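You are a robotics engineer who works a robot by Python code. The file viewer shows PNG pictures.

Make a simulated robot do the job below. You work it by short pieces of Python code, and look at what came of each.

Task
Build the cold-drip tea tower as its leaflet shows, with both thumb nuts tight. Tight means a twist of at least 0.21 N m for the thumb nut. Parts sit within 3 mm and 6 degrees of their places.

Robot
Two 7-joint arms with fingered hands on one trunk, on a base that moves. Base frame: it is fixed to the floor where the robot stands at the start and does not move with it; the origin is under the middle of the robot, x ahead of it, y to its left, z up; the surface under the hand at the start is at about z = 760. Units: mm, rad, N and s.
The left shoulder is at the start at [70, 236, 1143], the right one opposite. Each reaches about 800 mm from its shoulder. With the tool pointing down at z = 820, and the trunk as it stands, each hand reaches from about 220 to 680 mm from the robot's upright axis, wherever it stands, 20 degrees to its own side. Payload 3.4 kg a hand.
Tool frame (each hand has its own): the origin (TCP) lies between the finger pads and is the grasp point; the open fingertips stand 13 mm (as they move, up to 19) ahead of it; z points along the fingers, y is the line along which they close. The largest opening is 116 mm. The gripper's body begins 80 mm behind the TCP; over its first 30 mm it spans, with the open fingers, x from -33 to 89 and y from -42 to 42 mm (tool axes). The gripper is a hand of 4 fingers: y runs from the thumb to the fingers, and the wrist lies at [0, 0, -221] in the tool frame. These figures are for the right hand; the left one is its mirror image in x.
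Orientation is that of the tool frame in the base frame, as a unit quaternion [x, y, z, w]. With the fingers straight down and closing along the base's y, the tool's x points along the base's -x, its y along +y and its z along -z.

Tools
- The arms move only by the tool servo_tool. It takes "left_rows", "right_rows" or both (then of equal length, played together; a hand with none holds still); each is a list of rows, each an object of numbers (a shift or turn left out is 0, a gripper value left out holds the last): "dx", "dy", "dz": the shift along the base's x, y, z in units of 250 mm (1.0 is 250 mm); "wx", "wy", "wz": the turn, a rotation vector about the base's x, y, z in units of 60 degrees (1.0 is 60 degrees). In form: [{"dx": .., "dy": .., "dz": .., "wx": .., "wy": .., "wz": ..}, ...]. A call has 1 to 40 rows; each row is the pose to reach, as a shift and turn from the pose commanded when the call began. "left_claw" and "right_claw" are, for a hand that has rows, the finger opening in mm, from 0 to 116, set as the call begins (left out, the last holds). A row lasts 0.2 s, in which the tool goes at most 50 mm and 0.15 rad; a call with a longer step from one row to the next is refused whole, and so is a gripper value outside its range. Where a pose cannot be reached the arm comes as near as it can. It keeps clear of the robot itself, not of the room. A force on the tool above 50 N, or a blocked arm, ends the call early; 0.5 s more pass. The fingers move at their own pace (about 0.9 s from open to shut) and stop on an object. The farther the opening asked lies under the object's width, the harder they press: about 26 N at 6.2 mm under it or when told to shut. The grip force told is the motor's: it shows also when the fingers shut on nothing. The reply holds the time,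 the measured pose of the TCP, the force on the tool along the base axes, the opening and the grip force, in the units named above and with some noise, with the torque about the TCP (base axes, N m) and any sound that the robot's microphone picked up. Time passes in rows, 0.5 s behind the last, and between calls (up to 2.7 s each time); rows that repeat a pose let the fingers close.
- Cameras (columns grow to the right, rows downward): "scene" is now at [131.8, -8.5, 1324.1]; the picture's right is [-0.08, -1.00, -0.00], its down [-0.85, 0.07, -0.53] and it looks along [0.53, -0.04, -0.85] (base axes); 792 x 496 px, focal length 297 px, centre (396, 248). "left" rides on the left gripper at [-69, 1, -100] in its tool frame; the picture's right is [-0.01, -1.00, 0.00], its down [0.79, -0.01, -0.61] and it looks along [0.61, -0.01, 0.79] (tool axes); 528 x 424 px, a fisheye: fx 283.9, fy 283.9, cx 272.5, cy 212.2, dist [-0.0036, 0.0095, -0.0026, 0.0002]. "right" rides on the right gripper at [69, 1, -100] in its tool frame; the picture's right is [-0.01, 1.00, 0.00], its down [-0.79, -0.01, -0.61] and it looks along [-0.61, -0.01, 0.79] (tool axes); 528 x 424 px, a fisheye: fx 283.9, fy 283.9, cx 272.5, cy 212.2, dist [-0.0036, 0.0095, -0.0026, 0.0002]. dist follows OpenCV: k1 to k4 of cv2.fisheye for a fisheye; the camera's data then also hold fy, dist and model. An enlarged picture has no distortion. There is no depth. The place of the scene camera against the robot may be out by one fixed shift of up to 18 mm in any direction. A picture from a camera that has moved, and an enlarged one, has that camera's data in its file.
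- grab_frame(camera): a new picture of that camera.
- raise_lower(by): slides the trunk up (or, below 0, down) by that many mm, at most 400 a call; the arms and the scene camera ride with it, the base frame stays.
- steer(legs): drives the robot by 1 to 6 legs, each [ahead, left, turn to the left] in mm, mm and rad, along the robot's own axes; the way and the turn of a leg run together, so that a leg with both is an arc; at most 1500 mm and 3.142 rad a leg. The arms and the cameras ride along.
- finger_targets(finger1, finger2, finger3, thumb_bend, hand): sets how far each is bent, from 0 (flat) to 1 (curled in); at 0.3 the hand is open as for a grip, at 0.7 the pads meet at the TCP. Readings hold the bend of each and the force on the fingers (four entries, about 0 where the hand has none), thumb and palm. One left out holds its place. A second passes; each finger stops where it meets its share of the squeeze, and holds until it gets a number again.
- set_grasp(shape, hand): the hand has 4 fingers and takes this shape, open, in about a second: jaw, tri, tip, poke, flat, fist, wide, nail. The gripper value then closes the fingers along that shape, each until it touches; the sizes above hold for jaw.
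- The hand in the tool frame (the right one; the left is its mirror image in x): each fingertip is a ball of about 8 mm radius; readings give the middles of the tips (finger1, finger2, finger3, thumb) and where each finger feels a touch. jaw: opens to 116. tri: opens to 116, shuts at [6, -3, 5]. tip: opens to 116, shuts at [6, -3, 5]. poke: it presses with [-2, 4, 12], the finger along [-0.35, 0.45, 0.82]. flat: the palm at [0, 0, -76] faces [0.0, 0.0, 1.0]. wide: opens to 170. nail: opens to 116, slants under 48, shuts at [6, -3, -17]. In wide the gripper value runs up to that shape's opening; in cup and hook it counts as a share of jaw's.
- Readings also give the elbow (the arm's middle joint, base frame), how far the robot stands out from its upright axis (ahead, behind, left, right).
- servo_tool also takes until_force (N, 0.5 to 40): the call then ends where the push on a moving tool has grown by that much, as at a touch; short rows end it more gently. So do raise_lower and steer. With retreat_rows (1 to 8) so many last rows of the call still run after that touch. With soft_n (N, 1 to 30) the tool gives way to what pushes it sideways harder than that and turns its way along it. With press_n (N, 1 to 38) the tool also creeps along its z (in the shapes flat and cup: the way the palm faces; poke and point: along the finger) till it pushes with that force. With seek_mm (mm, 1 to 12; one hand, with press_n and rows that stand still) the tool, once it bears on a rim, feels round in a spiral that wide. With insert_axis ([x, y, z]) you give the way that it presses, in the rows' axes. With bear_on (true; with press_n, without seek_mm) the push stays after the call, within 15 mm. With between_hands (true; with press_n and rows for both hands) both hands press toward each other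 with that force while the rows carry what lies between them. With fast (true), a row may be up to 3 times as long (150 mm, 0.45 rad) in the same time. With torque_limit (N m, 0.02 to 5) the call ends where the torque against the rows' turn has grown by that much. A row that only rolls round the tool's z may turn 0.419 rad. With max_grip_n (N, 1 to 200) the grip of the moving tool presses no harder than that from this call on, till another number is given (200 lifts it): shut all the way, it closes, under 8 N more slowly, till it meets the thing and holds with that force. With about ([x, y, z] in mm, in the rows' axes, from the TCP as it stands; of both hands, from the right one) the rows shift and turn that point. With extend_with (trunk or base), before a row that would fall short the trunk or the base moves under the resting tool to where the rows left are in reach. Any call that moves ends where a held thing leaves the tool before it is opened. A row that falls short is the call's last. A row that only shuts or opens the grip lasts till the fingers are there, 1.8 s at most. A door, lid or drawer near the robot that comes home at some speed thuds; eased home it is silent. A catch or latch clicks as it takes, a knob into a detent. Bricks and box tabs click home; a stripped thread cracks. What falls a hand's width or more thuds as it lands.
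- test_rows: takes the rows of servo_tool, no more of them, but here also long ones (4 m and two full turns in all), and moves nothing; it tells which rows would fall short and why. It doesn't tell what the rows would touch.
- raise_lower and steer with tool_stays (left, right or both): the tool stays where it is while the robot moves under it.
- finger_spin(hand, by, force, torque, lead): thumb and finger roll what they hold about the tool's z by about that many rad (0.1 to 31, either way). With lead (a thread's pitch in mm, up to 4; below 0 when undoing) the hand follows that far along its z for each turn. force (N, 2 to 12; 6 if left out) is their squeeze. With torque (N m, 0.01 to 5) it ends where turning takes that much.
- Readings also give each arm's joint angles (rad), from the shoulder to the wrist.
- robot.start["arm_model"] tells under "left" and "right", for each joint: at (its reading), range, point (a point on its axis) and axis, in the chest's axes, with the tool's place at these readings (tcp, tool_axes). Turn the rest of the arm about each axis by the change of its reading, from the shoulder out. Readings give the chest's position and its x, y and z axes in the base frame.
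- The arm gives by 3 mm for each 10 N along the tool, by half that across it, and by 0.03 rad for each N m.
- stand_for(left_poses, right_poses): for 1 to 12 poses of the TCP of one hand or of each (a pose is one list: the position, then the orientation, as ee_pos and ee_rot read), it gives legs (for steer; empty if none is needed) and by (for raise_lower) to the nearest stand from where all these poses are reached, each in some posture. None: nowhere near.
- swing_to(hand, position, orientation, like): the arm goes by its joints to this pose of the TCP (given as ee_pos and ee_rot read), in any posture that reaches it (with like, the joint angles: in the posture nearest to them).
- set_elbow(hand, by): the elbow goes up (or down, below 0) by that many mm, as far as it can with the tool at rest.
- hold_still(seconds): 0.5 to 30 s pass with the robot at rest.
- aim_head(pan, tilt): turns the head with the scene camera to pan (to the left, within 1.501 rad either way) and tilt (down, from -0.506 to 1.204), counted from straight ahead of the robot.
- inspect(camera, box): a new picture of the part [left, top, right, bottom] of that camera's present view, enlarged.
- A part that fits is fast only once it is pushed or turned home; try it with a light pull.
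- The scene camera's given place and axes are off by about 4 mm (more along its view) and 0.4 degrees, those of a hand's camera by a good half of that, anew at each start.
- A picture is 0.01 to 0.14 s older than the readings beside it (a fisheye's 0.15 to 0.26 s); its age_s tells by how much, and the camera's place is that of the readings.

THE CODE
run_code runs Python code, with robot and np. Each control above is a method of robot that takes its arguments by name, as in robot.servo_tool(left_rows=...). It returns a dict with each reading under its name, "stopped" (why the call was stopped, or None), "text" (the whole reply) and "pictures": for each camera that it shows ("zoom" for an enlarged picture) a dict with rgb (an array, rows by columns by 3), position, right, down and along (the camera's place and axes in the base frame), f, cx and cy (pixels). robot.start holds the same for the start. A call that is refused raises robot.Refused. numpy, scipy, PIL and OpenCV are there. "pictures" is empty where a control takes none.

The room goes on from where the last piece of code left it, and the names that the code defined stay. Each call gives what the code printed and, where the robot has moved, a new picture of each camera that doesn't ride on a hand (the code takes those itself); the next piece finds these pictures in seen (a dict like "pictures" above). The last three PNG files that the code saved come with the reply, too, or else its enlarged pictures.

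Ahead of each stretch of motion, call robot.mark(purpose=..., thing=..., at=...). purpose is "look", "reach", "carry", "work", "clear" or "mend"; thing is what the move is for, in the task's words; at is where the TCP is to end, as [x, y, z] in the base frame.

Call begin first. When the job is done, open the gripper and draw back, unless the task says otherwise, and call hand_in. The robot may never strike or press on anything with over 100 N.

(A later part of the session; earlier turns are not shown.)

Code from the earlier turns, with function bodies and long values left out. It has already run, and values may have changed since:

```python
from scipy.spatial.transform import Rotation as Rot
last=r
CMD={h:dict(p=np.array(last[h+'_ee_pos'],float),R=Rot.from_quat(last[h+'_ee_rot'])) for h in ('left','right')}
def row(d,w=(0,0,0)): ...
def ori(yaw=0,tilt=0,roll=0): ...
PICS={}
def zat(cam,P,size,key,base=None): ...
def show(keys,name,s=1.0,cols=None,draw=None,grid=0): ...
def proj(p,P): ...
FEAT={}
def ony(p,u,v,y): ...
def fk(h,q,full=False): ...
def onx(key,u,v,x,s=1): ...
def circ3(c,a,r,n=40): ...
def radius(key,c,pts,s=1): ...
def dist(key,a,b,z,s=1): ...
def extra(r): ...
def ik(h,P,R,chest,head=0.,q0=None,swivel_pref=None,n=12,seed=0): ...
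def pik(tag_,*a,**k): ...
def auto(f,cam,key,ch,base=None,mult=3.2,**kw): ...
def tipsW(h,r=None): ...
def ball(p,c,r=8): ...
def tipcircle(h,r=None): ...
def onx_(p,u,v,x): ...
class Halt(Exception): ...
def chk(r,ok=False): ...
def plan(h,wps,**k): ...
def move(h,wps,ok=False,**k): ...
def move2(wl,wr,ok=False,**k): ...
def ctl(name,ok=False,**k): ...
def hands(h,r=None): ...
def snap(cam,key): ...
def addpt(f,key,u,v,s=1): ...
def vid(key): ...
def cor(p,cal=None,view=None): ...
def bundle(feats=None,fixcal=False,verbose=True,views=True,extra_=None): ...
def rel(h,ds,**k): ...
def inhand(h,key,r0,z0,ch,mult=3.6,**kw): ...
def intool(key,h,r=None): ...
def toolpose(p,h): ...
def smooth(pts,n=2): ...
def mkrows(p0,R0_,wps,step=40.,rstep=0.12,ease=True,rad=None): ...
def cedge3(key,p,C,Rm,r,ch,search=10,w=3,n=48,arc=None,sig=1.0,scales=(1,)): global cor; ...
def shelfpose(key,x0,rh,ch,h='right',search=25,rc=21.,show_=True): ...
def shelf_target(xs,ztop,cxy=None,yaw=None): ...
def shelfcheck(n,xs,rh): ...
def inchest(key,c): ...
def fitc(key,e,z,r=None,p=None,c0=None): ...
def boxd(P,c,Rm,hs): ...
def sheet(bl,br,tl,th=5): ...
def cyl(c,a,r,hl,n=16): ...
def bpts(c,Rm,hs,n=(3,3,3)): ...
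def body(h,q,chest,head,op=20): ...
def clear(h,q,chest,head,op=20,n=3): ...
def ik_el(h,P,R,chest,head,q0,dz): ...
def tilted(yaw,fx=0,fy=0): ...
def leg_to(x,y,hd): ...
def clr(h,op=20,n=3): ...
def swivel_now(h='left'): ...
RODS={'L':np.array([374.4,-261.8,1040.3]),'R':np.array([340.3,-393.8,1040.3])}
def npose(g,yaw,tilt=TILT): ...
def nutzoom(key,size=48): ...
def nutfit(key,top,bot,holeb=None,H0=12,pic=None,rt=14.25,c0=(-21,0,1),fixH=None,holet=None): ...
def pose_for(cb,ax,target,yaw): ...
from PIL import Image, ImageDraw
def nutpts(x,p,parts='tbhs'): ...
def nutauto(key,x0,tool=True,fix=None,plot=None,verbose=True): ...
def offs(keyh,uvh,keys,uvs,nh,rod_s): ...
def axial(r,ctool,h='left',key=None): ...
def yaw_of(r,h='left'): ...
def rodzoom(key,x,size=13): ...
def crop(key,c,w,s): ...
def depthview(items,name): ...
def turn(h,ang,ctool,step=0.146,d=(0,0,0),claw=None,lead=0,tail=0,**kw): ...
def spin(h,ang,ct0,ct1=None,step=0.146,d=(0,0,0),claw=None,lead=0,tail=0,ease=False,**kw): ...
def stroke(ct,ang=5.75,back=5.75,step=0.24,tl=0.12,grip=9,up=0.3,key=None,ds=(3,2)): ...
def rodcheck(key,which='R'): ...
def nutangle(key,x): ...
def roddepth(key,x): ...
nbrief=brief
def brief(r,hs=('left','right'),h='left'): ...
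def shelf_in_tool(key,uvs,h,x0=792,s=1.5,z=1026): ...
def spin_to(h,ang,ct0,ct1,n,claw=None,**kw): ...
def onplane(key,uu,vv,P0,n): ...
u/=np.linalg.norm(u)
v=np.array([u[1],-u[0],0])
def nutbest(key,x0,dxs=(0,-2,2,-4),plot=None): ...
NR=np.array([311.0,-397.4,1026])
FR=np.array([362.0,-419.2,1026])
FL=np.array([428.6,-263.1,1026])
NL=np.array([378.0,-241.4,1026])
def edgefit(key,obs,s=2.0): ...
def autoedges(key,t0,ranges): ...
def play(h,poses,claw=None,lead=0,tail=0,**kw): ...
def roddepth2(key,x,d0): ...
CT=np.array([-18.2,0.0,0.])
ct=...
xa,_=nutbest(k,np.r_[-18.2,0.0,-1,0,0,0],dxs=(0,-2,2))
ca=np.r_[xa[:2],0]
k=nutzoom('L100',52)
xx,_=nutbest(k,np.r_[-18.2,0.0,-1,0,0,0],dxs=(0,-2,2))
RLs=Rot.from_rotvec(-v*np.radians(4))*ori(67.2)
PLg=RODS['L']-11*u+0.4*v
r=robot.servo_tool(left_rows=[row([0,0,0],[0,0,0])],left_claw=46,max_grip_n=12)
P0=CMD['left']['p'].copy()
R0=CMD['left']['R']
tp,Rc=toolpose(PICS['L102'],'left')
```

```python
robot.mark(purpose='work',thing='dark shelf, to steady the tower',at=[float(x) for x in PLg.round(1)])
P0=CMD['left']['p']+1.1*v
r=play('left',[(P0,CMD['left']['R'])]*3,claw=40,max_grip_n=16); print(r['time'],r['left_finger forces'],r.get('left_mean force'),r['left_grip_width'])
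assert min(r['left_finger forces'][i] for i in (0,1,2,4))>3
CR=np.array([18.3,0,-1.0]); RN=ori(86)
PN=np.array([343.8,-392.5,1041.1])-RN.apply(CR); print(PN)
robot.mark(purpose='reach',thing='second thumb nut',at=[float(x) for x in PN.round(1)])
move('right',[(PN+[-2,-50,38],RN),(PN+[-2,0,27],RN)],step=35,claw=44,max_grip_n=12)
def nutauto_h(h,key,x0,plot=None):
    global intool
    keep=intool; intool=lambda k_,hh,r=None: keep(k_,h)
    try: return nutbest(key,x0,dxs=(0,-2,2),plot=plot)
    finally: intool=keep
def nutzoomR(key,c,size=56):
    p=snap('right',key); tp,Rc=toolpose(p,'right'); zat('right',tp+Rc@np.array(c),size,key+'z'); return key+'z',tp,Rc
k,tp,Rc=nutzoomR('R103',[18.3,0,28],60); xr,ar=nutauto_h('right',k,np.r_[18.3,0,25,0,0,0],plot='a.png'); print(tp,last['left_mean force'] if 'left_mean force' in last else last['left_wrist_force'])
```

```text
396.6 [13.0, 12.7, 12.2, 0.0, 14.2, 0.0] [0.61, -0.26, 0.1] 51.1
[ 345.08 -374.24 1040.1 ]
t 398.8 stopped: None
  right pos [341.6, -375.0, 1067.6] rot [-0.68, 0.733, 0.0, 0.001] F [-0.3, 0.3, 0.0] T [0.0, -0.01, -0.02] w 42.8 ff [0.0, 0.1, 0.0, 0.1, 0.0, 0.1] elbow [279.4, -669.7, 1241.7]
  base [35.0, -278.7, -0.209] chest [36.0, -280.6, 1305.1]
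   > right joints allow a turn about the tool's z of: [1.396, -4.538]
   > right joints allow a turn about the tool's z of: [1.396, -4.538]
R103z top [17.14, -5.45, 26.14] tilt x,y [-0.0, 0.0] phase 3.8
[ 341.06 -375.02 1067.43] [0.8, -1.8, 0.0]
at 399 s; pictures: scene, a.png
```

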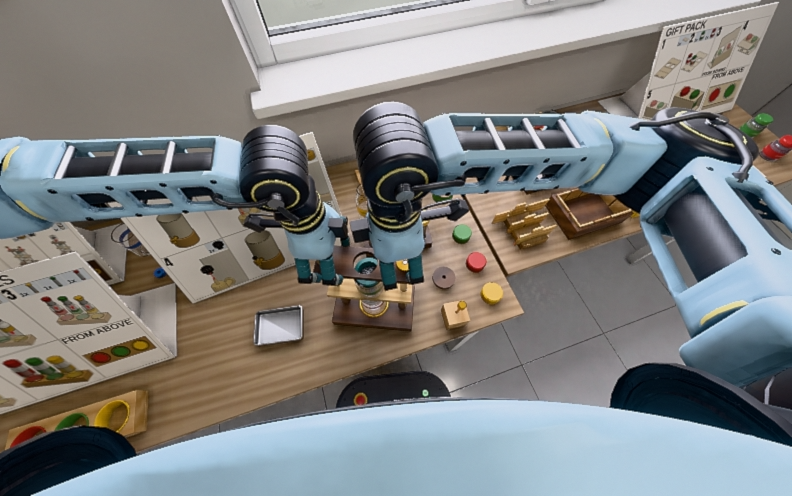

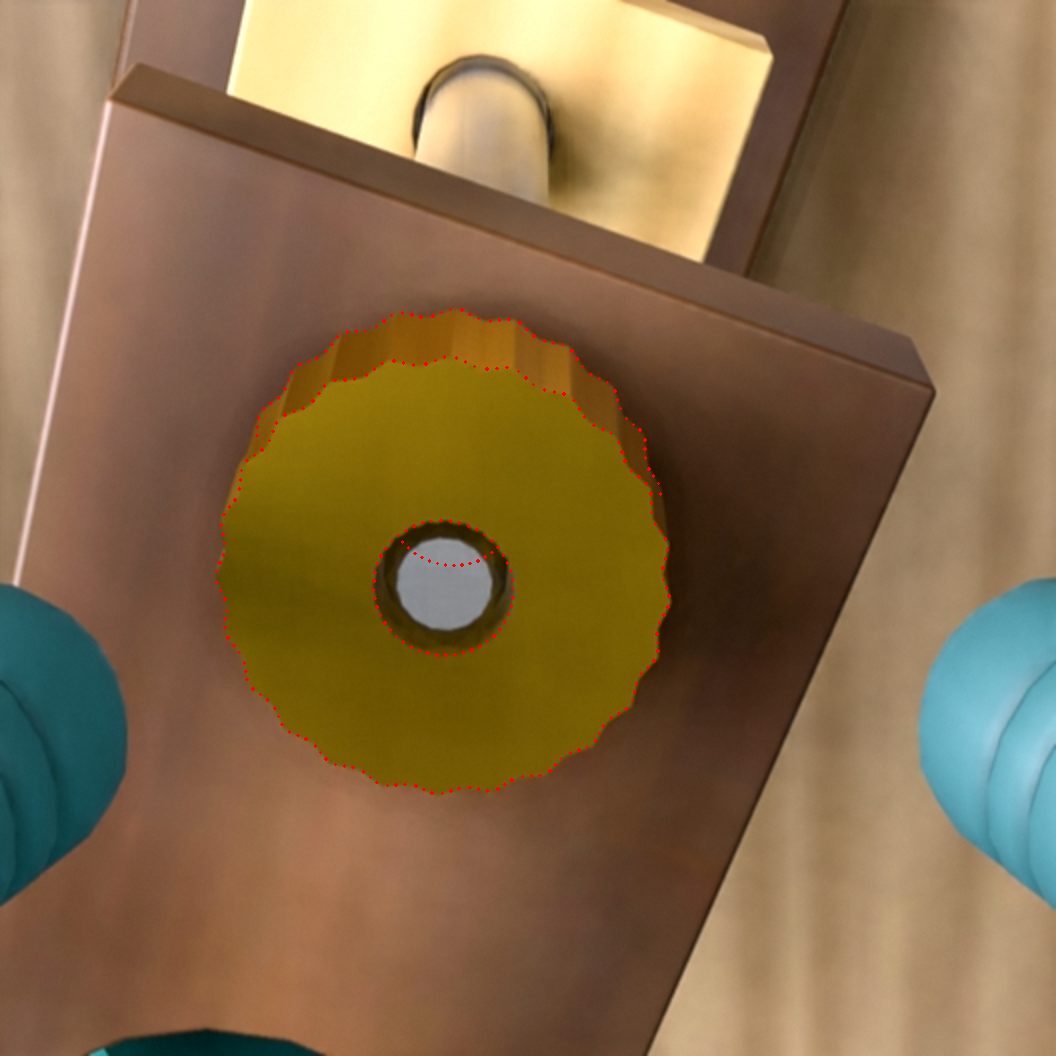

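```python
sh=Rc@(xr[:3]-[18.5,0,-0.7]); print(sh)
rel('right',[sh*[1,1,0.35],sh],step=5,until_force=4)
k,tp,Rc=nutzoomR('R104',[18.3,0,2],66); xr,ar=nutauto_h('right',k,np.r_[18.5,0,-0.7,0,0,0])
def tipview(key,h,tips,name):
    p=intool(key,h); I=Image.fromarray(PICS[key]['rgb']).resize((792,792),Image.BICUBIC); D=ImageDraw.Draw(I)
    for t_ in tips:
        c=proj(p,t_); rad=7.3*np.linalg.norm(proj(p,np.array(t_)+[0,1,0])-c)
        D.ellipse([1.5*(c[0]-rad),1.5*(c[1]-rad),1.5*(c[0]+rad),1.5*(c[1]+rad)],outline=(255,0,0))
    return I
W=Image.new('RGB',(1584,792)); W.paste(tipview(k,'right',[[19,s*29.3,4.7] for s in (1,-1)],''),(0,0)); W.paste(tipview('L83z','left',[[-19,s*31.1,4.7] for s in (1,-1)],''),(792,0)); W.save('a.png')
print(last['right_fingertips'])
```

```text
[  5.5    0.95 -26.84]
t 400.6 stopped: None
  right pos [346.7, -373.0, 1041.2] rot [-0.68, 0.733, 0.001, 0.001] F [1.4, 0.5, -0.3] T [0.0, -0.01, -0.03] w 42.8 ff [0.0, 0.0, 0.0, 0.0, 0.0, 0.0] elbow [275.2, -668.1, 1230.7]
  base [35.0, -278.7, -0.209] chest [36.0, -280.7, 1305.1]
   > right joints allow a turn about the tool's z of: [1.571, -4.538]
   > right joints allow a turn about the tool's z of: [1.571, -4.538]
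R104z top [18.98, 0.17, 0.56] tilt x,y [-0.1, 0.6] phase 3.8
[[19.4, 28.4, 5.0], [-18.9, 29.4, 5.4], [-18.7, -29.7, 5.4], [19.2, -30.0, 5.0]]
at 401 s; pictures: scene, a.png
```

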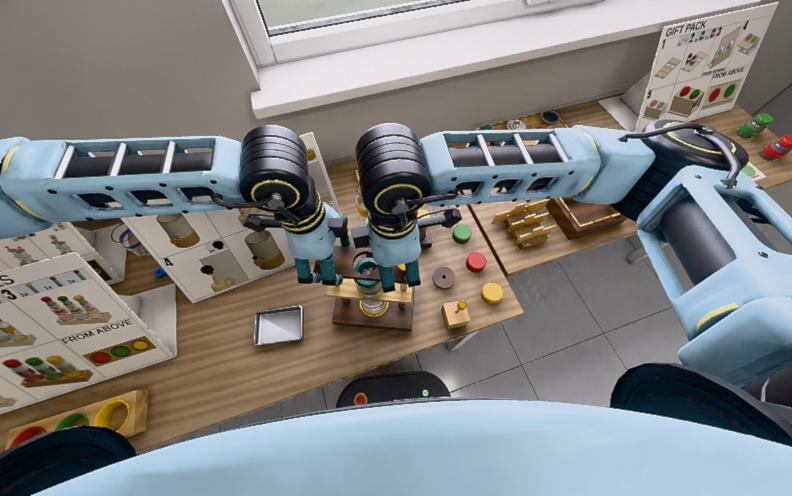

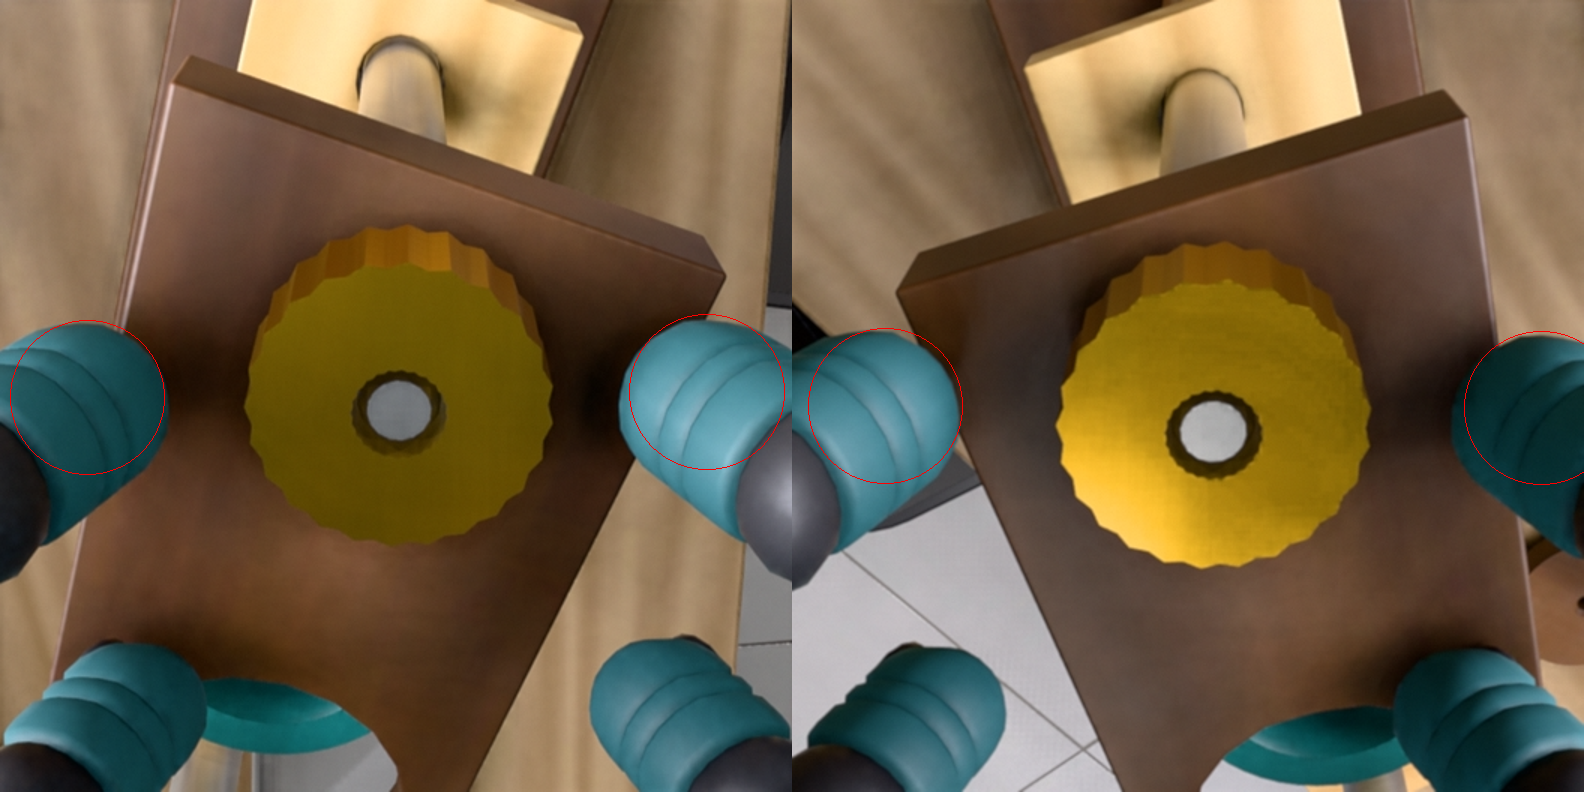

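```python
def nutangleR(key,x):
    tp,Rc=toolpose(PICS[key],'right'); v_=Rc@np.array([np.cos(x[5]),np.sin(x[5]),0]); return (-np.degrees(np.arctan2(v_[1],v_[0])))%15
print('nut angle',nutangleR(k,xr))
robot.mark(purpose='work',thing='second thumb nut',at=[float(x) for x in CMD['right']['p'].round(1)])
CR=np.array([18.9,0.1,0.])
r=play('right',[(CMD['right']['p'],CMD['right']['R'])]*4,claw=4,max_grip_n=26); nbrief(r,CR,'right')
if min(r['right_finger forces'][0],r['right_finger forces'][4])<22:
    r=robot.hold_still(seconds=0.8); last.update(r); nbrief(r,CR,'right')
print(r['right_fingertips'],r['right_gripper_force'])
k,tp,Rc=nutzoomR('R105',[18.3,0,2],52); xr,ar=nutauto_h('right',k,xr); print('nut angle',nutangleR(k,xr))
ok=min(r['right_finger forces'][0],r['right_finger forces'][4])>=22 and np.linalg.norm(r['right_mean force'][:2])<3
if ok:
    CR=np.r_[xr[:2],0]
    r=spin('right',0.75,CR,step=0.1,tail=1,torque_limit=0.27); nbrief(r,CR,'right'); print('left feels',r['left_wrist_force'])
    k,tp,Rc=nutzoomR('R106',[18.3,0,2],52); xr,ar=nutauto_h('right',k,xr,plot='a.png'); print('nut angle',nutangleR(k,xr))
```

```text
nut angle 8.18645242880065
t 402.6 None | yaw 85.7 nut pt [ 344.8 -392.  1041.6] F [-0.04, -0.04, -0.12] T [0.07, 0.0, -0.02] axial -0.019 ff [23.6, 0.0, 0.0, 0.0, 24.0, 0.1] w 18.7 q7 1.513 []
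[[19.3, 18.8, 3.9], [-18.7, 4.2, 2.3], [-19.3, -6.4, 0.6], [19.5, -16.1, 3.4]] 25.4
R105z top [18.9, 0.5, -1.47] tilt x,y [-0.3, 0.6] phase 3.7
nut angle 8.159655103494032
t 405.3 None | yaw 43.4 nut pt [ 345.2 -392.8 1040.7] F [-0.1, -0.7, 0.7] T [0.03, 0.02, 0.22] axial 0.211 ff [25.1, 0.1, 0.0, 0.1, 25.2, 0.0] w 18.6 q7 2.204 []
left feels [-0.6, -1.3, 0.9]
R106z top [18.69, 0.35, -1.48] tilt x,y [0.4, 0.6] phase 11.1
nut angle 12.755534399750815
at 405 s; pictures: scene, a.png
```

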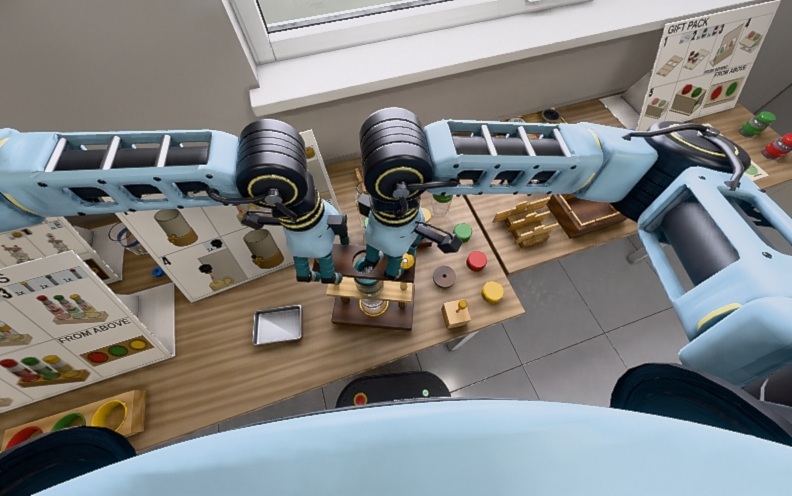

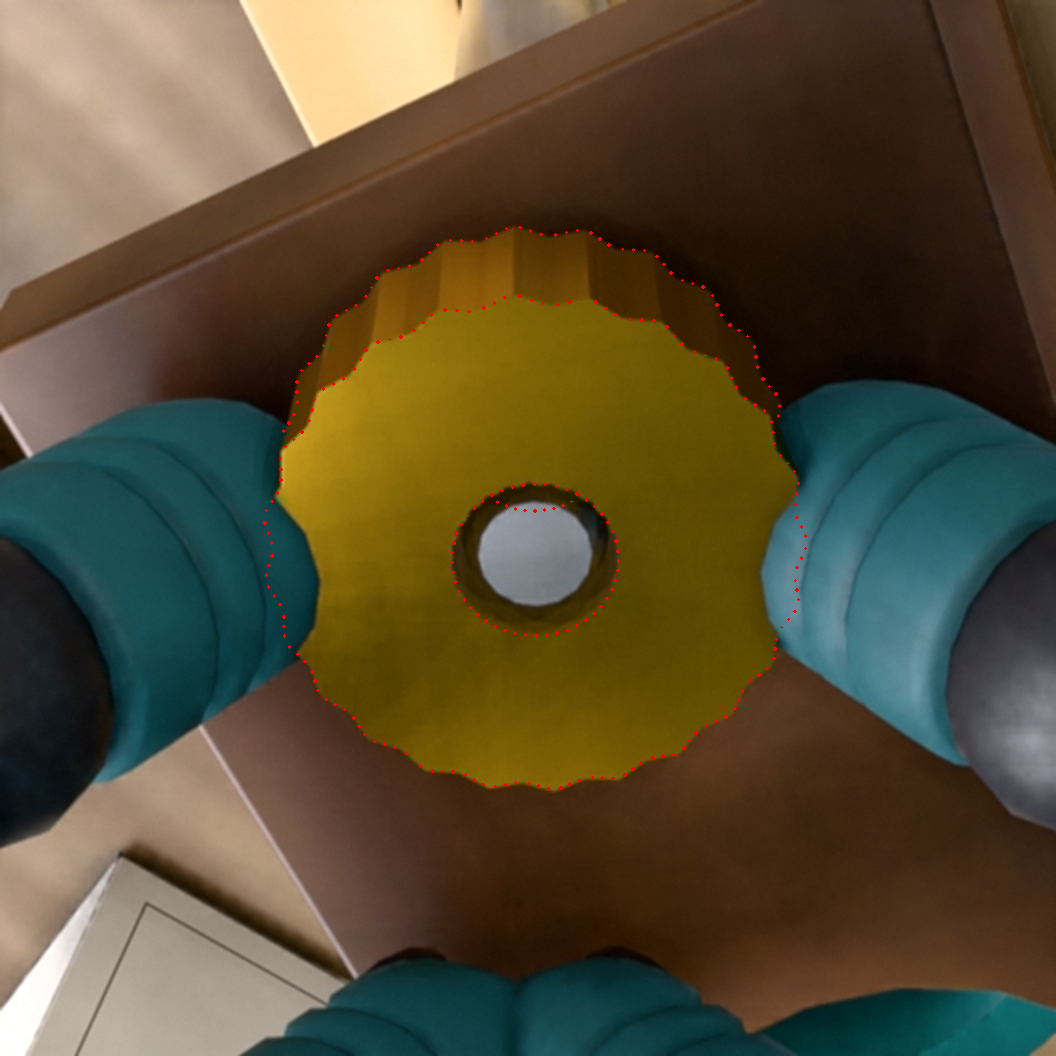

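```python
CR=np.array([18.7,0.3,0.])
r=spin('right',0.33,CR,step=0.11,tail=1,torque_limit=0.085); nbrief(r,CR,'right'); print('left feels',r['left_wrist_force'])
k,tp,Rc=nutzoomR('R107',[18.3,0,2],56); xr,ar=nutauto_h('right',k,xr,plot='a.png'); print('nut angle',nutangleR(k,xr))
```

```text
t 406.6 None | yaw 24.6 nut pt [ 345.7 -392.6 1039.4] F [0.8, -0.9, -0.7] T [0.05, 0.02, 0.28] axial 0.259 ff [25.5, 0.0, 0.0, 0.0, 27.2, 0.0] w 18.7 q7 2.512 []
left feels [0.0, -1.1, -0.3]
R107z top [18.85, 0.17, -1.43] tilt x,y [0.1, 0.3] phase 7.6
nut angle 13.162711064396888
at 407 s; pictures: scene, a.png
```

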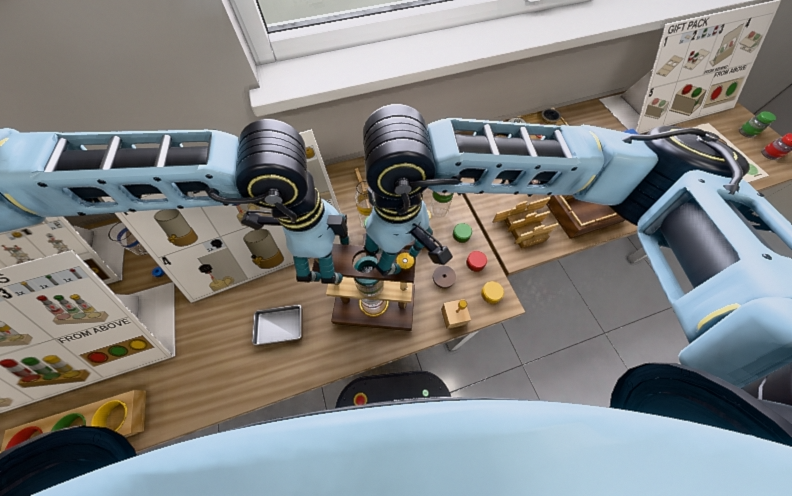

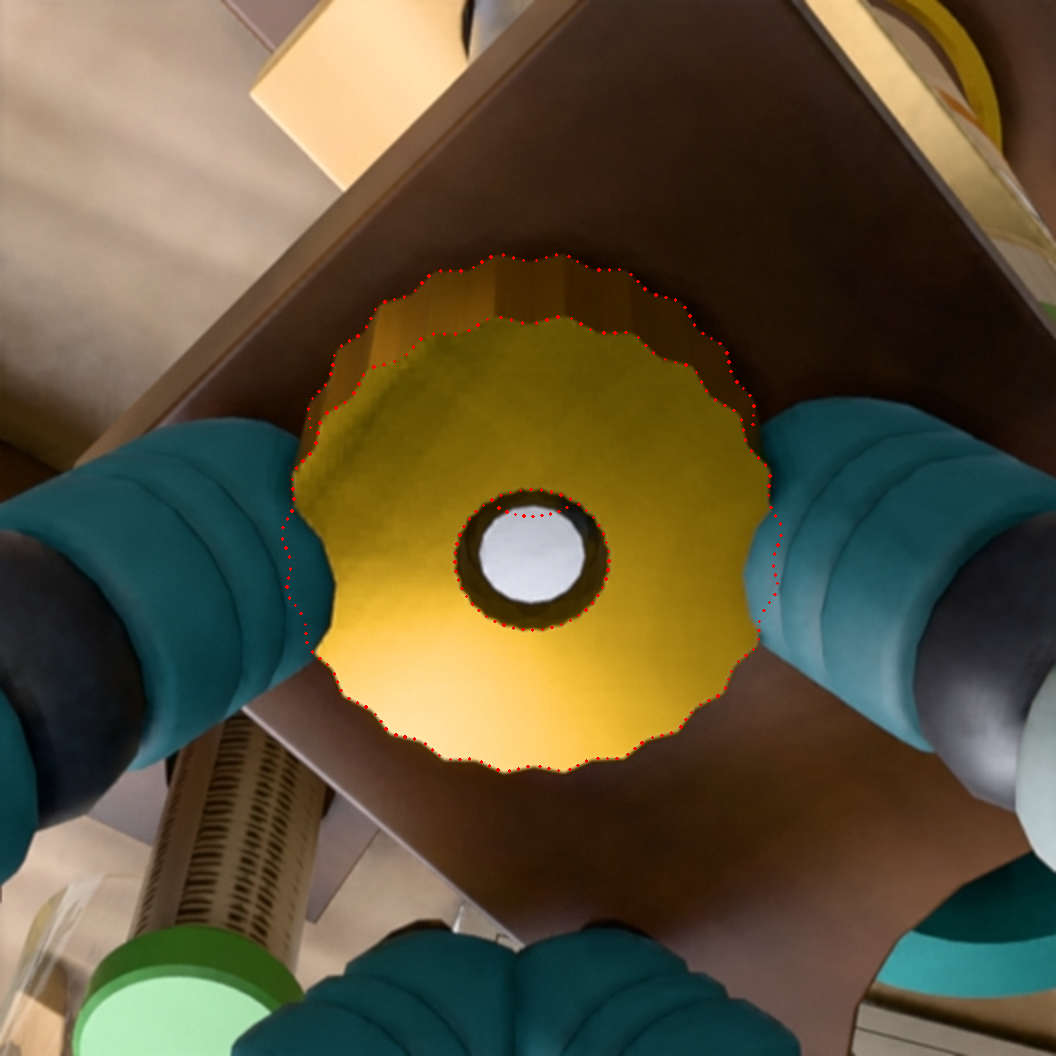

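```python
rs=[]
r=robot.hold_still(seconds=0.5); last.update(r); nbrief(r,CR,'right')
robot.mark(purpose='clear',thing='second thumb nut',at=[345,-560,1100])
r=robot.servo_tool(right_rows=[row([0,0,0],[0,0,0])]*2,right_claw=46,max_grip_n=9); last.update(r); nbrief(r,CR,'right')
k,tp,Rc=nutzoomR('R108',[18.3,0,2],60); xr,ar=nutauto_h('right',k,xr,plot='a.png'); print('nut angle',nutangleR(k,xr))
print(r['left_finger forces'],r['left_mean force'])
```

```text
t 407.1 None | yaw 24.6 nut pt [ 345.7 -392.5 1039.5] F [0.42, -1.9, 0.39] T [0.03, -0.01, 0.28] axial 0.244 ff [25.5, 0.0, 0.0, 0.0, 27.5, 0.1] w 18.7 q7 2.51 []
t 408.5 None | yaw 24.1 nut pt [ 345.  -392.2 1041.1] F [0.35, -0.36, -0.43] T [0.03, 0.0, 0.0] axial -0.009 ff [0.0, 0.0, 0.1, 0.1, 0.1, 0.0] w 46.4 q7 2.52 []
R108z top [18.84, -0.67, -0.71] tilt x,y [-0.3, 0.4] phase 6.4
nut angle 12.27224650461224
[13.0, 12.8, 12.4, 0.1, 14.0, 0.0] [-0.12, -0.88, -0.31]
at 409 s; pictures: scene, a.png
```

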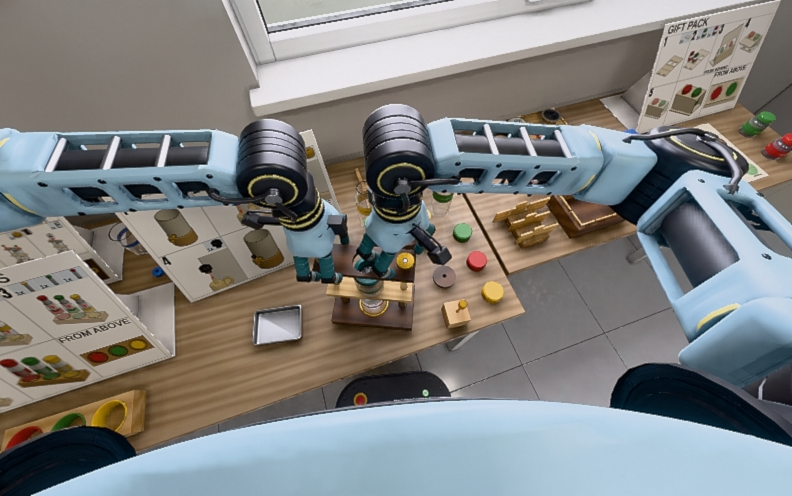

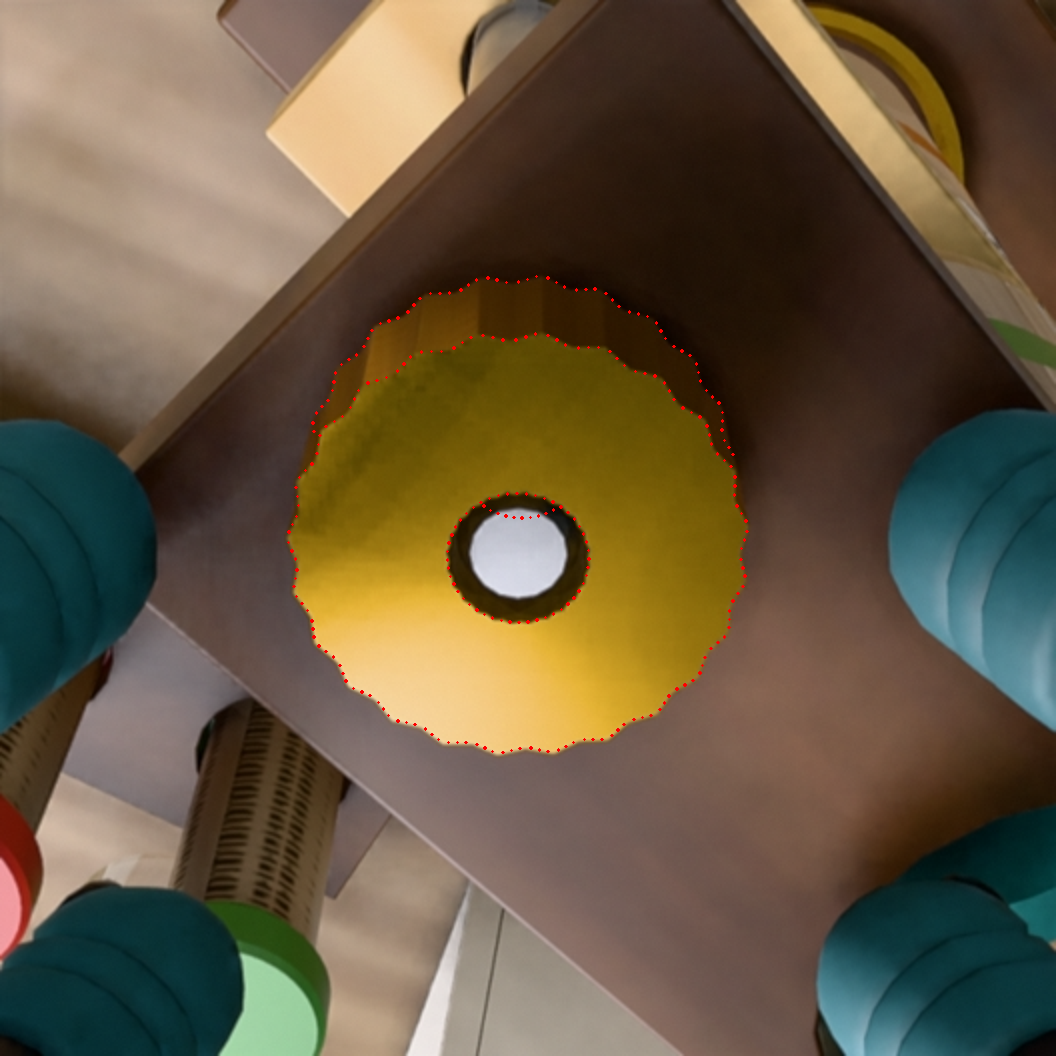

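```python
print(FEAT['blue'],FEAT['green'],FEAT['green2'],FEAT.get('greenjet'),FEAT['lid'],FEAT['lidhole'],FEAT['needle'])
BL=np.array(FEAT['blue'][:3]); res=[]
for (bx,by,bh) in [(130,-170,-0.21),(150,-150,-0.21),(170,-200,-0.21),(120,-120,-0.21),(190,-230,-0.21)]:
    chs=np.array([bx+1,by-2,1303.])
    for yaw in (-130,-110,-90,-70,-50,-30):
        c=[]
        for z in (826,880,950):
            q,e1,e2=ik_el('left',np.array([BL[0],BL[1],z]),ori(yaw),chs,bh,np.array([0.9,0.8,-1.5,1.0,-1.8,1.0,-2.0]),10)
            c.append((clear('left',q,chs,bh,op=70,n=1)[0],round(e1,1),np.round(q,2).tolist()))
        res.append((min(x_[0][0] for x_ in c),(bx,by),yaw,[x_[0] for x_ in c],c[0][1],c[0][2]))
for x_ in res: print(x_)
```

```text
[710.17 210.81 853.17  28.94] [796.5    6.62 831.5   27.92] [ 357.7 -327.4  968.5   27.9] [796.8    5.11 760.95   0.  ] [ 387.74 -519.97  774.74   30.88] [ 383.73 -517.04  780.61   -0.  ] [ 282.44 -503.15  878.81    0.  ]
(-2, (130, -170), -130, [(6, 'camera', 'urn leaflet'), (-2, 'camera', 'urn leaflet'), (2, 'camera', 'urn leaflet')], np.float64(0.3), [1.53, 0.92, -2.52, 1.27, -1.69, 0.55, -2.95])
(2, (130, -170), -110, [(18, 'wrist', 'urn leaflet'), (2, 'camera', 'urn leaflet'), (12, 'camera', 'urn leaflet')], np.float64(0.2), [1.31, 0.98, -2.1, 1.11, -1.57, 0.78, -2.95])
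(21, (130, -170), -90, [(21, 'camera', 'tea leaflet'), (29, 'camera', 'urn leaflet'), (32, 'fingers', 'tea leaflet')], np.float64(0.0), [1.02, 0.94, -1.58, 0.89, -1.57, 1.0, -2.95])
(14, (130, -170), -70, [(18, 'palm', 'tea leaflet'), (19, 'palm', 'tea leaflet'), (14, 'fingers', 'tea leaflet')], np.float64(0.0), [0.95, 0.91, -1.42, 0.81, -1.61, 1.06, -2.7])
(4, (130, -170), -50, [(12, 'palm', 'tea leaflet'), (10, 'fingers', 'tea leaflet'), (4, 'fingers', 'tea leaflet')], np.float64(0.0), [0.95, 0.91, -1.42, 0.81, -1.61, 1.06, -2.35])
(1, (130, -170), -30, [(8, 'fingers', 'tea leaflet'), (2, 'fingers', 'tea leaflet'), (1, 'fingers', 'tea leaflet')], np.float64(0.0), [0.95, 0.91, -1.42, 0.81, -1.61, 1.06, -2.0])
(-2, (150, -150), -130, [(6, 'fingers', 'tea leaflet'), (-2, 'camera', 'urn leaflet'), (3, 'camera', 'urn leaflet')], np.float64(0.3), [1.56, 0.94, -2.52, 1.35, -1.68, 0.59, -2.95])
(3, (150, -150), -110, [(25, 'fingers', 'tea leaflet'), (3, 'camera', 'urn leaflet'), (17, 'camera', 'urn leaflet')], np.float64(0.1), [1.31, 1.01, -2.08, 1.2, -1.57, 0.81, -2.95])
(17, (150, -150), -90, [(17, 'camera', 'tea leaflet'), (29, 'camera', 'urn leaflet'), (32, 'fingers', 'tea leaflet')], np.float64(0.0), [0.91, 1.0, -1.41, 1.03, -1.68, 1.05, -2.9])
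(14, (150, -150), -70, [(18, 'palm', 'tea leaflet'), (19, 'palm', 'tea leaflet'), (14, 'fingers', 'tea leaflet')], np.float64(0.0), [0.91, 1.0, -1.41, 1.03, -1.68, 1.05, -2.55])
(4, (150, -150), -50, [(12, 'palm', 'tea leaflet'), (10, 'fingers', 'tea leaflet'), (4, 'fingers', 'tea leaflet')], np.float64(0.0), [0.91, 1.0, -1.41, 1.03, -1.68, 1.05, -2.2])
(1, (150, -150), -30, [(8, 'fingers', 'tea leaflet'), (2, 'fingers', 'tea leaflet'), (1, 'fingers', 'tea leaflet')], np.float64(0.0), [0.91, 1.0, -1.41, 1.03, -1.68, 1.05, -1.85])
(-1, (170, -200), -130, [(6, 'wrist', 'urn leaflet'), (0, 'camera', 'urn leaflet'), (-1, 'camera', 'urn leaflet')], np.float64(0.3), [1.56, 1.07, -2.52, 1.38, -1.8, 0.57, -2.95])
(3, (170, -200), -110, [(19, 'wrist', 'urn leaflet'), (3, 'camera', 'urn leaflet'), (11, 'camera', 'urn leaflet')], np.float64(0.2), [1.41, 1.1, -2.26, 1.26, -1.57, 0.71, -2.95])
(20, (170, -200), -90, [(20, 'camera', 'tea leaflet'), (29, 'camera', 'urn leaflet'), (32, 'fingers', 'tea leaflet')], np.float64(0.0), [0.96, 1.11, -1.57, 1.07, -1.57, 0.96, -2.95])
(14, (170, -200), -70, [(18, 'palm', 'tea leaflet'), (19, 'palm', 'tea leaflet'), (14, 'fingers', 'tea leaflet')], np.float64(0.0), [0.78, 1.08, -1.26, 1.03, -1.68, 1.05, -2.66])
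(4, (170, -200), -50, [(12, 'palm', 'tea leaflet'), (10, 'fingers', 'tea leaflet'), (4, 'fingers', 'tea leaflet')], np.float64(0.0), [0.78, 1.08, -1.26, 1.03, -1.68, 1.05, -2.31])
(1, (170, -200), -30, [(8, 'fingers', 'tea leaflet'), (2, 'fingers', 'tea leaflet'), (1, 'fingers', 'tea leaflet')], np.float64(0.0), [0.78, 1.08, -1.26, 1.03, -1.68, 1.05, -1.96])
(1, (120, -120), -130, [(6, 'fingers', 'tea leaflet'), (1, 'camera', 'urn leaflet'), (6, 'camera', 'urn leaflet')], np.float64(0.3), [1.54, 0.82, -2.52, 1.25, -1.59, 0.58, -2.95])
(2, (120, -120), -110, [(26, 'fingers', 'tea leaflet'), (2, 'camera', 'urn leaflet'), (18, 'camera', 'urn leaflet')], np.float64(0.1), [1.26, 0.89, -1.99, 1.07, -1.57, 0.85, -2.95])
(17, (120, -120), -90, [(17, 'camera', 'tea leaflet'), (29, 'camera', 'urn leaflet'), (32, 'fingers', 'tea leaflet')], np.float64(0.0), [1.01, 0.85, -1.51, 0.86, -1.62, 1.06, -2.92])
(14, (120, -120), -70, [(18, 'palm', 'tea leaflet'), (19, 'palm', 'tea leaflet'), (14, 'fingers', 'tea leaflet')], np.float64(0.0), [1.01, 0.85, -1.51, 0.86, -1.62, 1.06, -2.57])
(4, (120, -120), -50, [(12, 'palm', 'tea leaflet'), (10, 'fingers', 'tea leaflet'), (4, 'fingers', 'tea leaflet')], np.float64(0.0), [1.01, 0.85, -1.51, 0.86, -1.62, 1.06, -2.22])
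(1, (120, -120), -30, [(8, 'fingers', 'tea leaflet'), (2, 'fingers', 'tea leaflet'), (1, 'fingers', 'tea leaflet')], np.float64(0.0), [1.01, 0.85, -1.51, 0.86, -1.62, 1.06, -1.87])
(-1, (190, -230), -130, [(4, 'wrist', 'urn leaflet'), (-1, 'camera', 'urn leaflet'), (0, 'camera', 'urn leaflet')], np.float64(0.3), [1.56, 1.17, -2.52, 1.42, -1.88, 0.57, -2.95])
(4, (190, -230), -110, [(14, 'wrist', 'urn leaflet'), (4, 'camera', 'urn leaflet'), (8, 'camera', 'urn leaflet')], np.float64(0.2), [1.5, 1.15, -2.42, 1.31, -1.57, 0.65, -2.95])
(23, (190, -230), -90, [(23, 'camera', 'tea leaflet'), (29, 'camera', 'urn leaflet'), (32, 'fingers', 'tea leaflet')], np.float64(0.1), [0.95, 1.2, -1.59, 1.13, -1.57, 0.91, -2.95])
(14, (190, -230), -70, [(18, 'palm', 'tea leaflet'), (19, 'palm', 'tea leaflet'), (14, 'fingers', 'tea leaflet')], np.float64(0.0), [0.64, 1.15, -1.11, 1.06, -1.69, 1.05, -2.72])
(4, (190, -230), -50, [(12, 'palm', 'tea leaflet'), (10, 'fingers', 'tea leaflet'), (4, 'fingers', 'tea leaflet')], np.float64(0.0), [0.64, 1.15, -1.11, 1.06, -1.69, 1.05, -2.37])
(1, (190, -230), -30, [(8, 'fingers', 'tea leaflet'), (2, 'fingers', 'tea leaflet'), (1, 'fingers', 'tea leaflet')], np.float64(0.0), [0.64, 1.15, -1.11, 1.06, -1.69, 1.05, -2.02])
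at 409 s; pictures: none, as the robot has not moved
```

```python
PL=CMD['left']['p'].copy(); RL=CMD['left']['R']; PR=CMD['right']['p'].copy(); RRc=CMD['right']['R']
robot.mark(purpose='clear',thing='dark shelf and second thumb nut',at=[608,70,1085])
r=robot.servo_tool(left_rows=[row([0,0,0],[0,0,0])],left_claw=80,max_grip_n=16); last.update(r); print(r['time'],r['left_finger forces'],r['left_grip_width'])
assert r['left_grip_width']>70
move2([(PL+[0,0,42],RL),(np.array([450,-170,1090.]),ori(25)),(np.array([540,-40,1090.]),ori(-35)),(np.array([608,70,1085.]),ori(-82))],
      [(PR+[0,0,36],RRc),(np.array([335,-450,1105.]),ori(45)),(np.array([345,-540,1128.]),ori(70)),(np.array([350,-600,1135.]),ori(85))],lclaw=70,rclaw=70,rstep=0.145)
snap('scene','S109'); rodcheck('S109r','R'); rodcheck('S109l','L')
zat('scene',[370,-330,930],300,'S109z'); show(['S109z'],'a.png',1.9)
```

```text
410.4 [0.0, 0.1, 0.0, 0.0, 0.0, 0.1] 78.7
t 415.2 stopped: None
  left pos [609.5, 70.9, 1084.7] rot [0.655, 0.755, 0.0, 0.002] F [-0.2, 0.2, -0.1] T [0.01, -0.02, 0.03] w 69.4 ff [0.0, 0.0, 0.0, 0.0, 0.0, 0.0] elbow [313.2, 155.2, 1304.1]
  right pos [347.6, -600.3, 1137.7] rot [-0.674, 0.739, 0.0, -0.002] F [-0.8, 0.1, 1.1] T [-0.01, -0.01, -0.02] w 69.2 ff [0.1, 0.0, 0.0, 0.1, 0.0, 0.0] elbow [121.0, -793.2, 1280.9]
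  base [35.0, -278.7, -0.209] chest [36.3, -281.1, 1299.2]
   > left joints allow a turn about the tool's z of: [0.349, -5.585]
   > right joints allow a turn about the tool's z of: [2.094, -3.84]
   > left joints allow a turn about the tool's z of: [0.349, -5.585]
   > right joints allow a turn about the tool's z of: [2.094, -3.84]
rod R (array([ 343.67, -392.51, 1040.3 ,    3.  ]), 0.02)
rod L (array([ 396.67, -266.96, 1040.3 ,    3.  ]), 0.02)
at 415 s; pictures: scene, a.png
```

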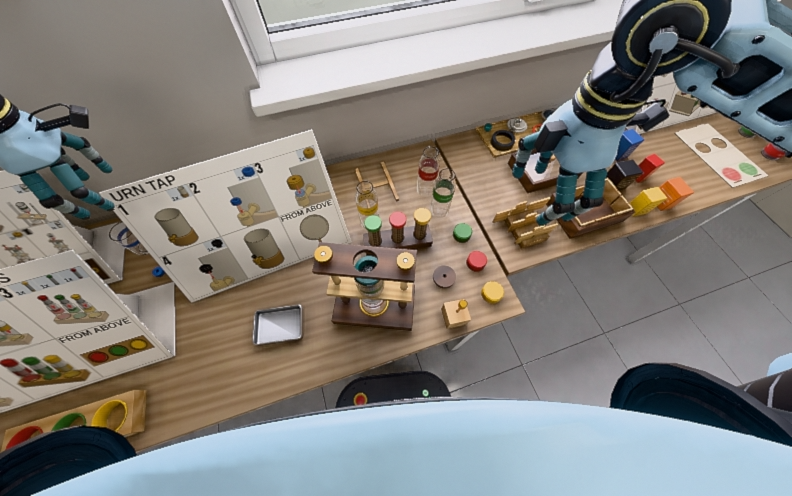

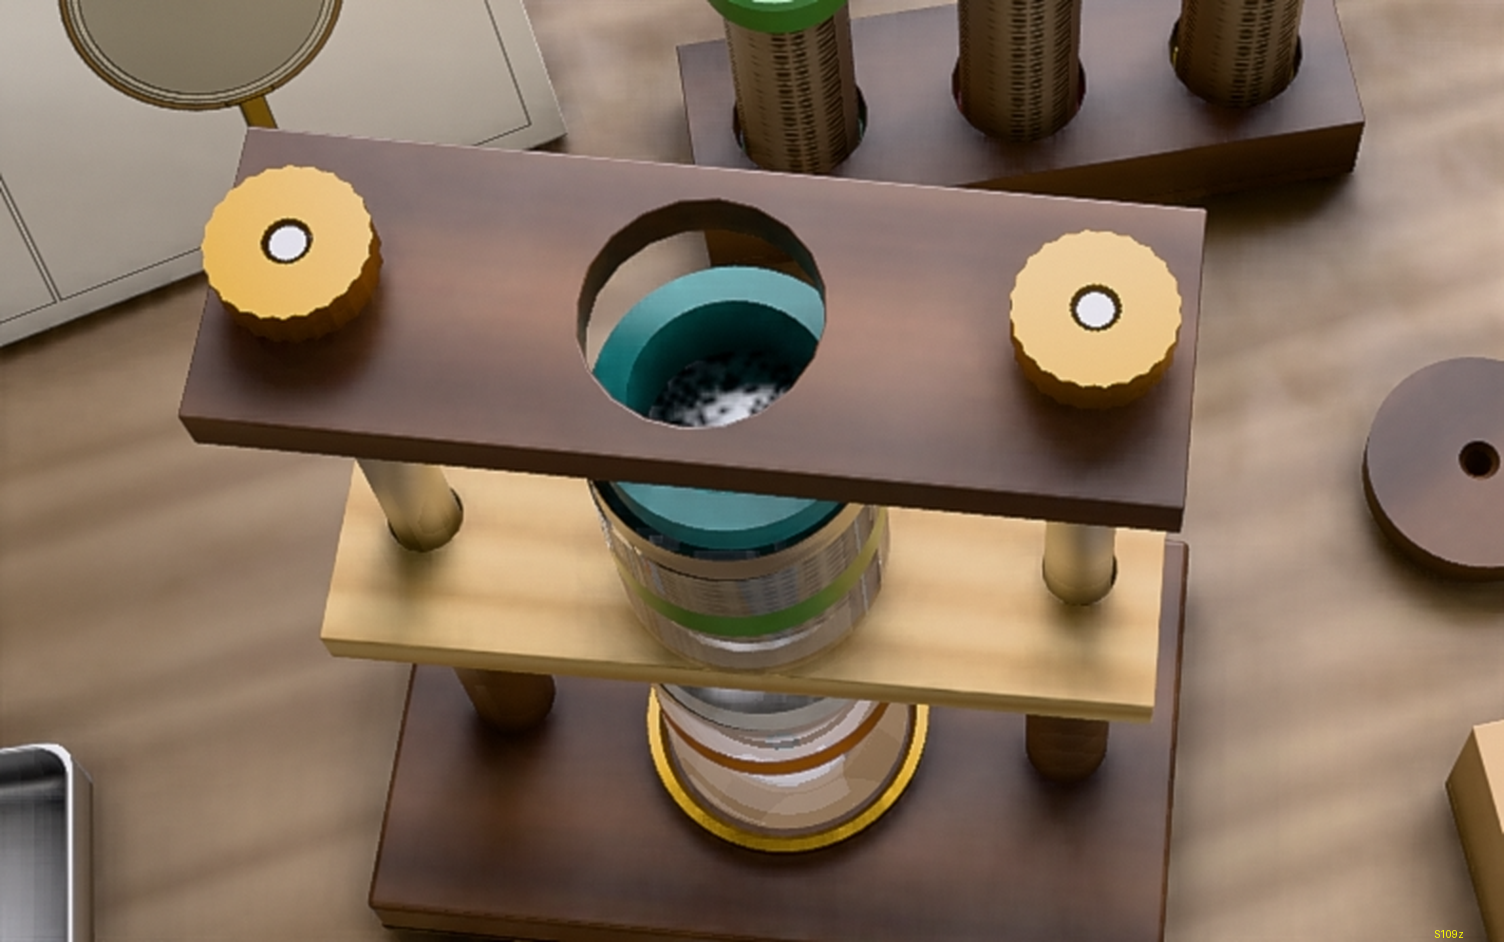

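```python
snap('left','L109'); zat('left',[709.7,400,870],330,'L109t'); zat('left',[710,211,810],170,'L109b')
show(['L109','L109b'],'a.png',1.5)
im=np.rot90(PICS['L109t']['rgb'],2); Image.fromarray(im).resize((1320,1320),Image.BICUBIC).save('b.png')
print([k for k in PICS if 'tea' in k.lower() or 'leaf' in k.lower()],[ (n,globals()[n]['rgb'].shape) for n in ('z1','z2','z3','zA','zB','zC','zD','zE','zF') if 'rgb' in globals()[n]])
```

```text
['S2teal', 'R1teal', 'R3teal', 'S3teal', 'R7teal', 'S7teal'] [('z1', (496, 792, 3)), ('z2', (496, 792, 3)), ('z3', (496, 792, 3)), ('zA', (528, 528, 3)), ('zB', (528, 528, 3)), ('zC', (528, 528, 3)), ('zD', (528, 528, 3)), ('zE', (528, 528, 3)), ('zF', (528, 528, 3))]
at 415 s; pictures: a.png, b.png
```

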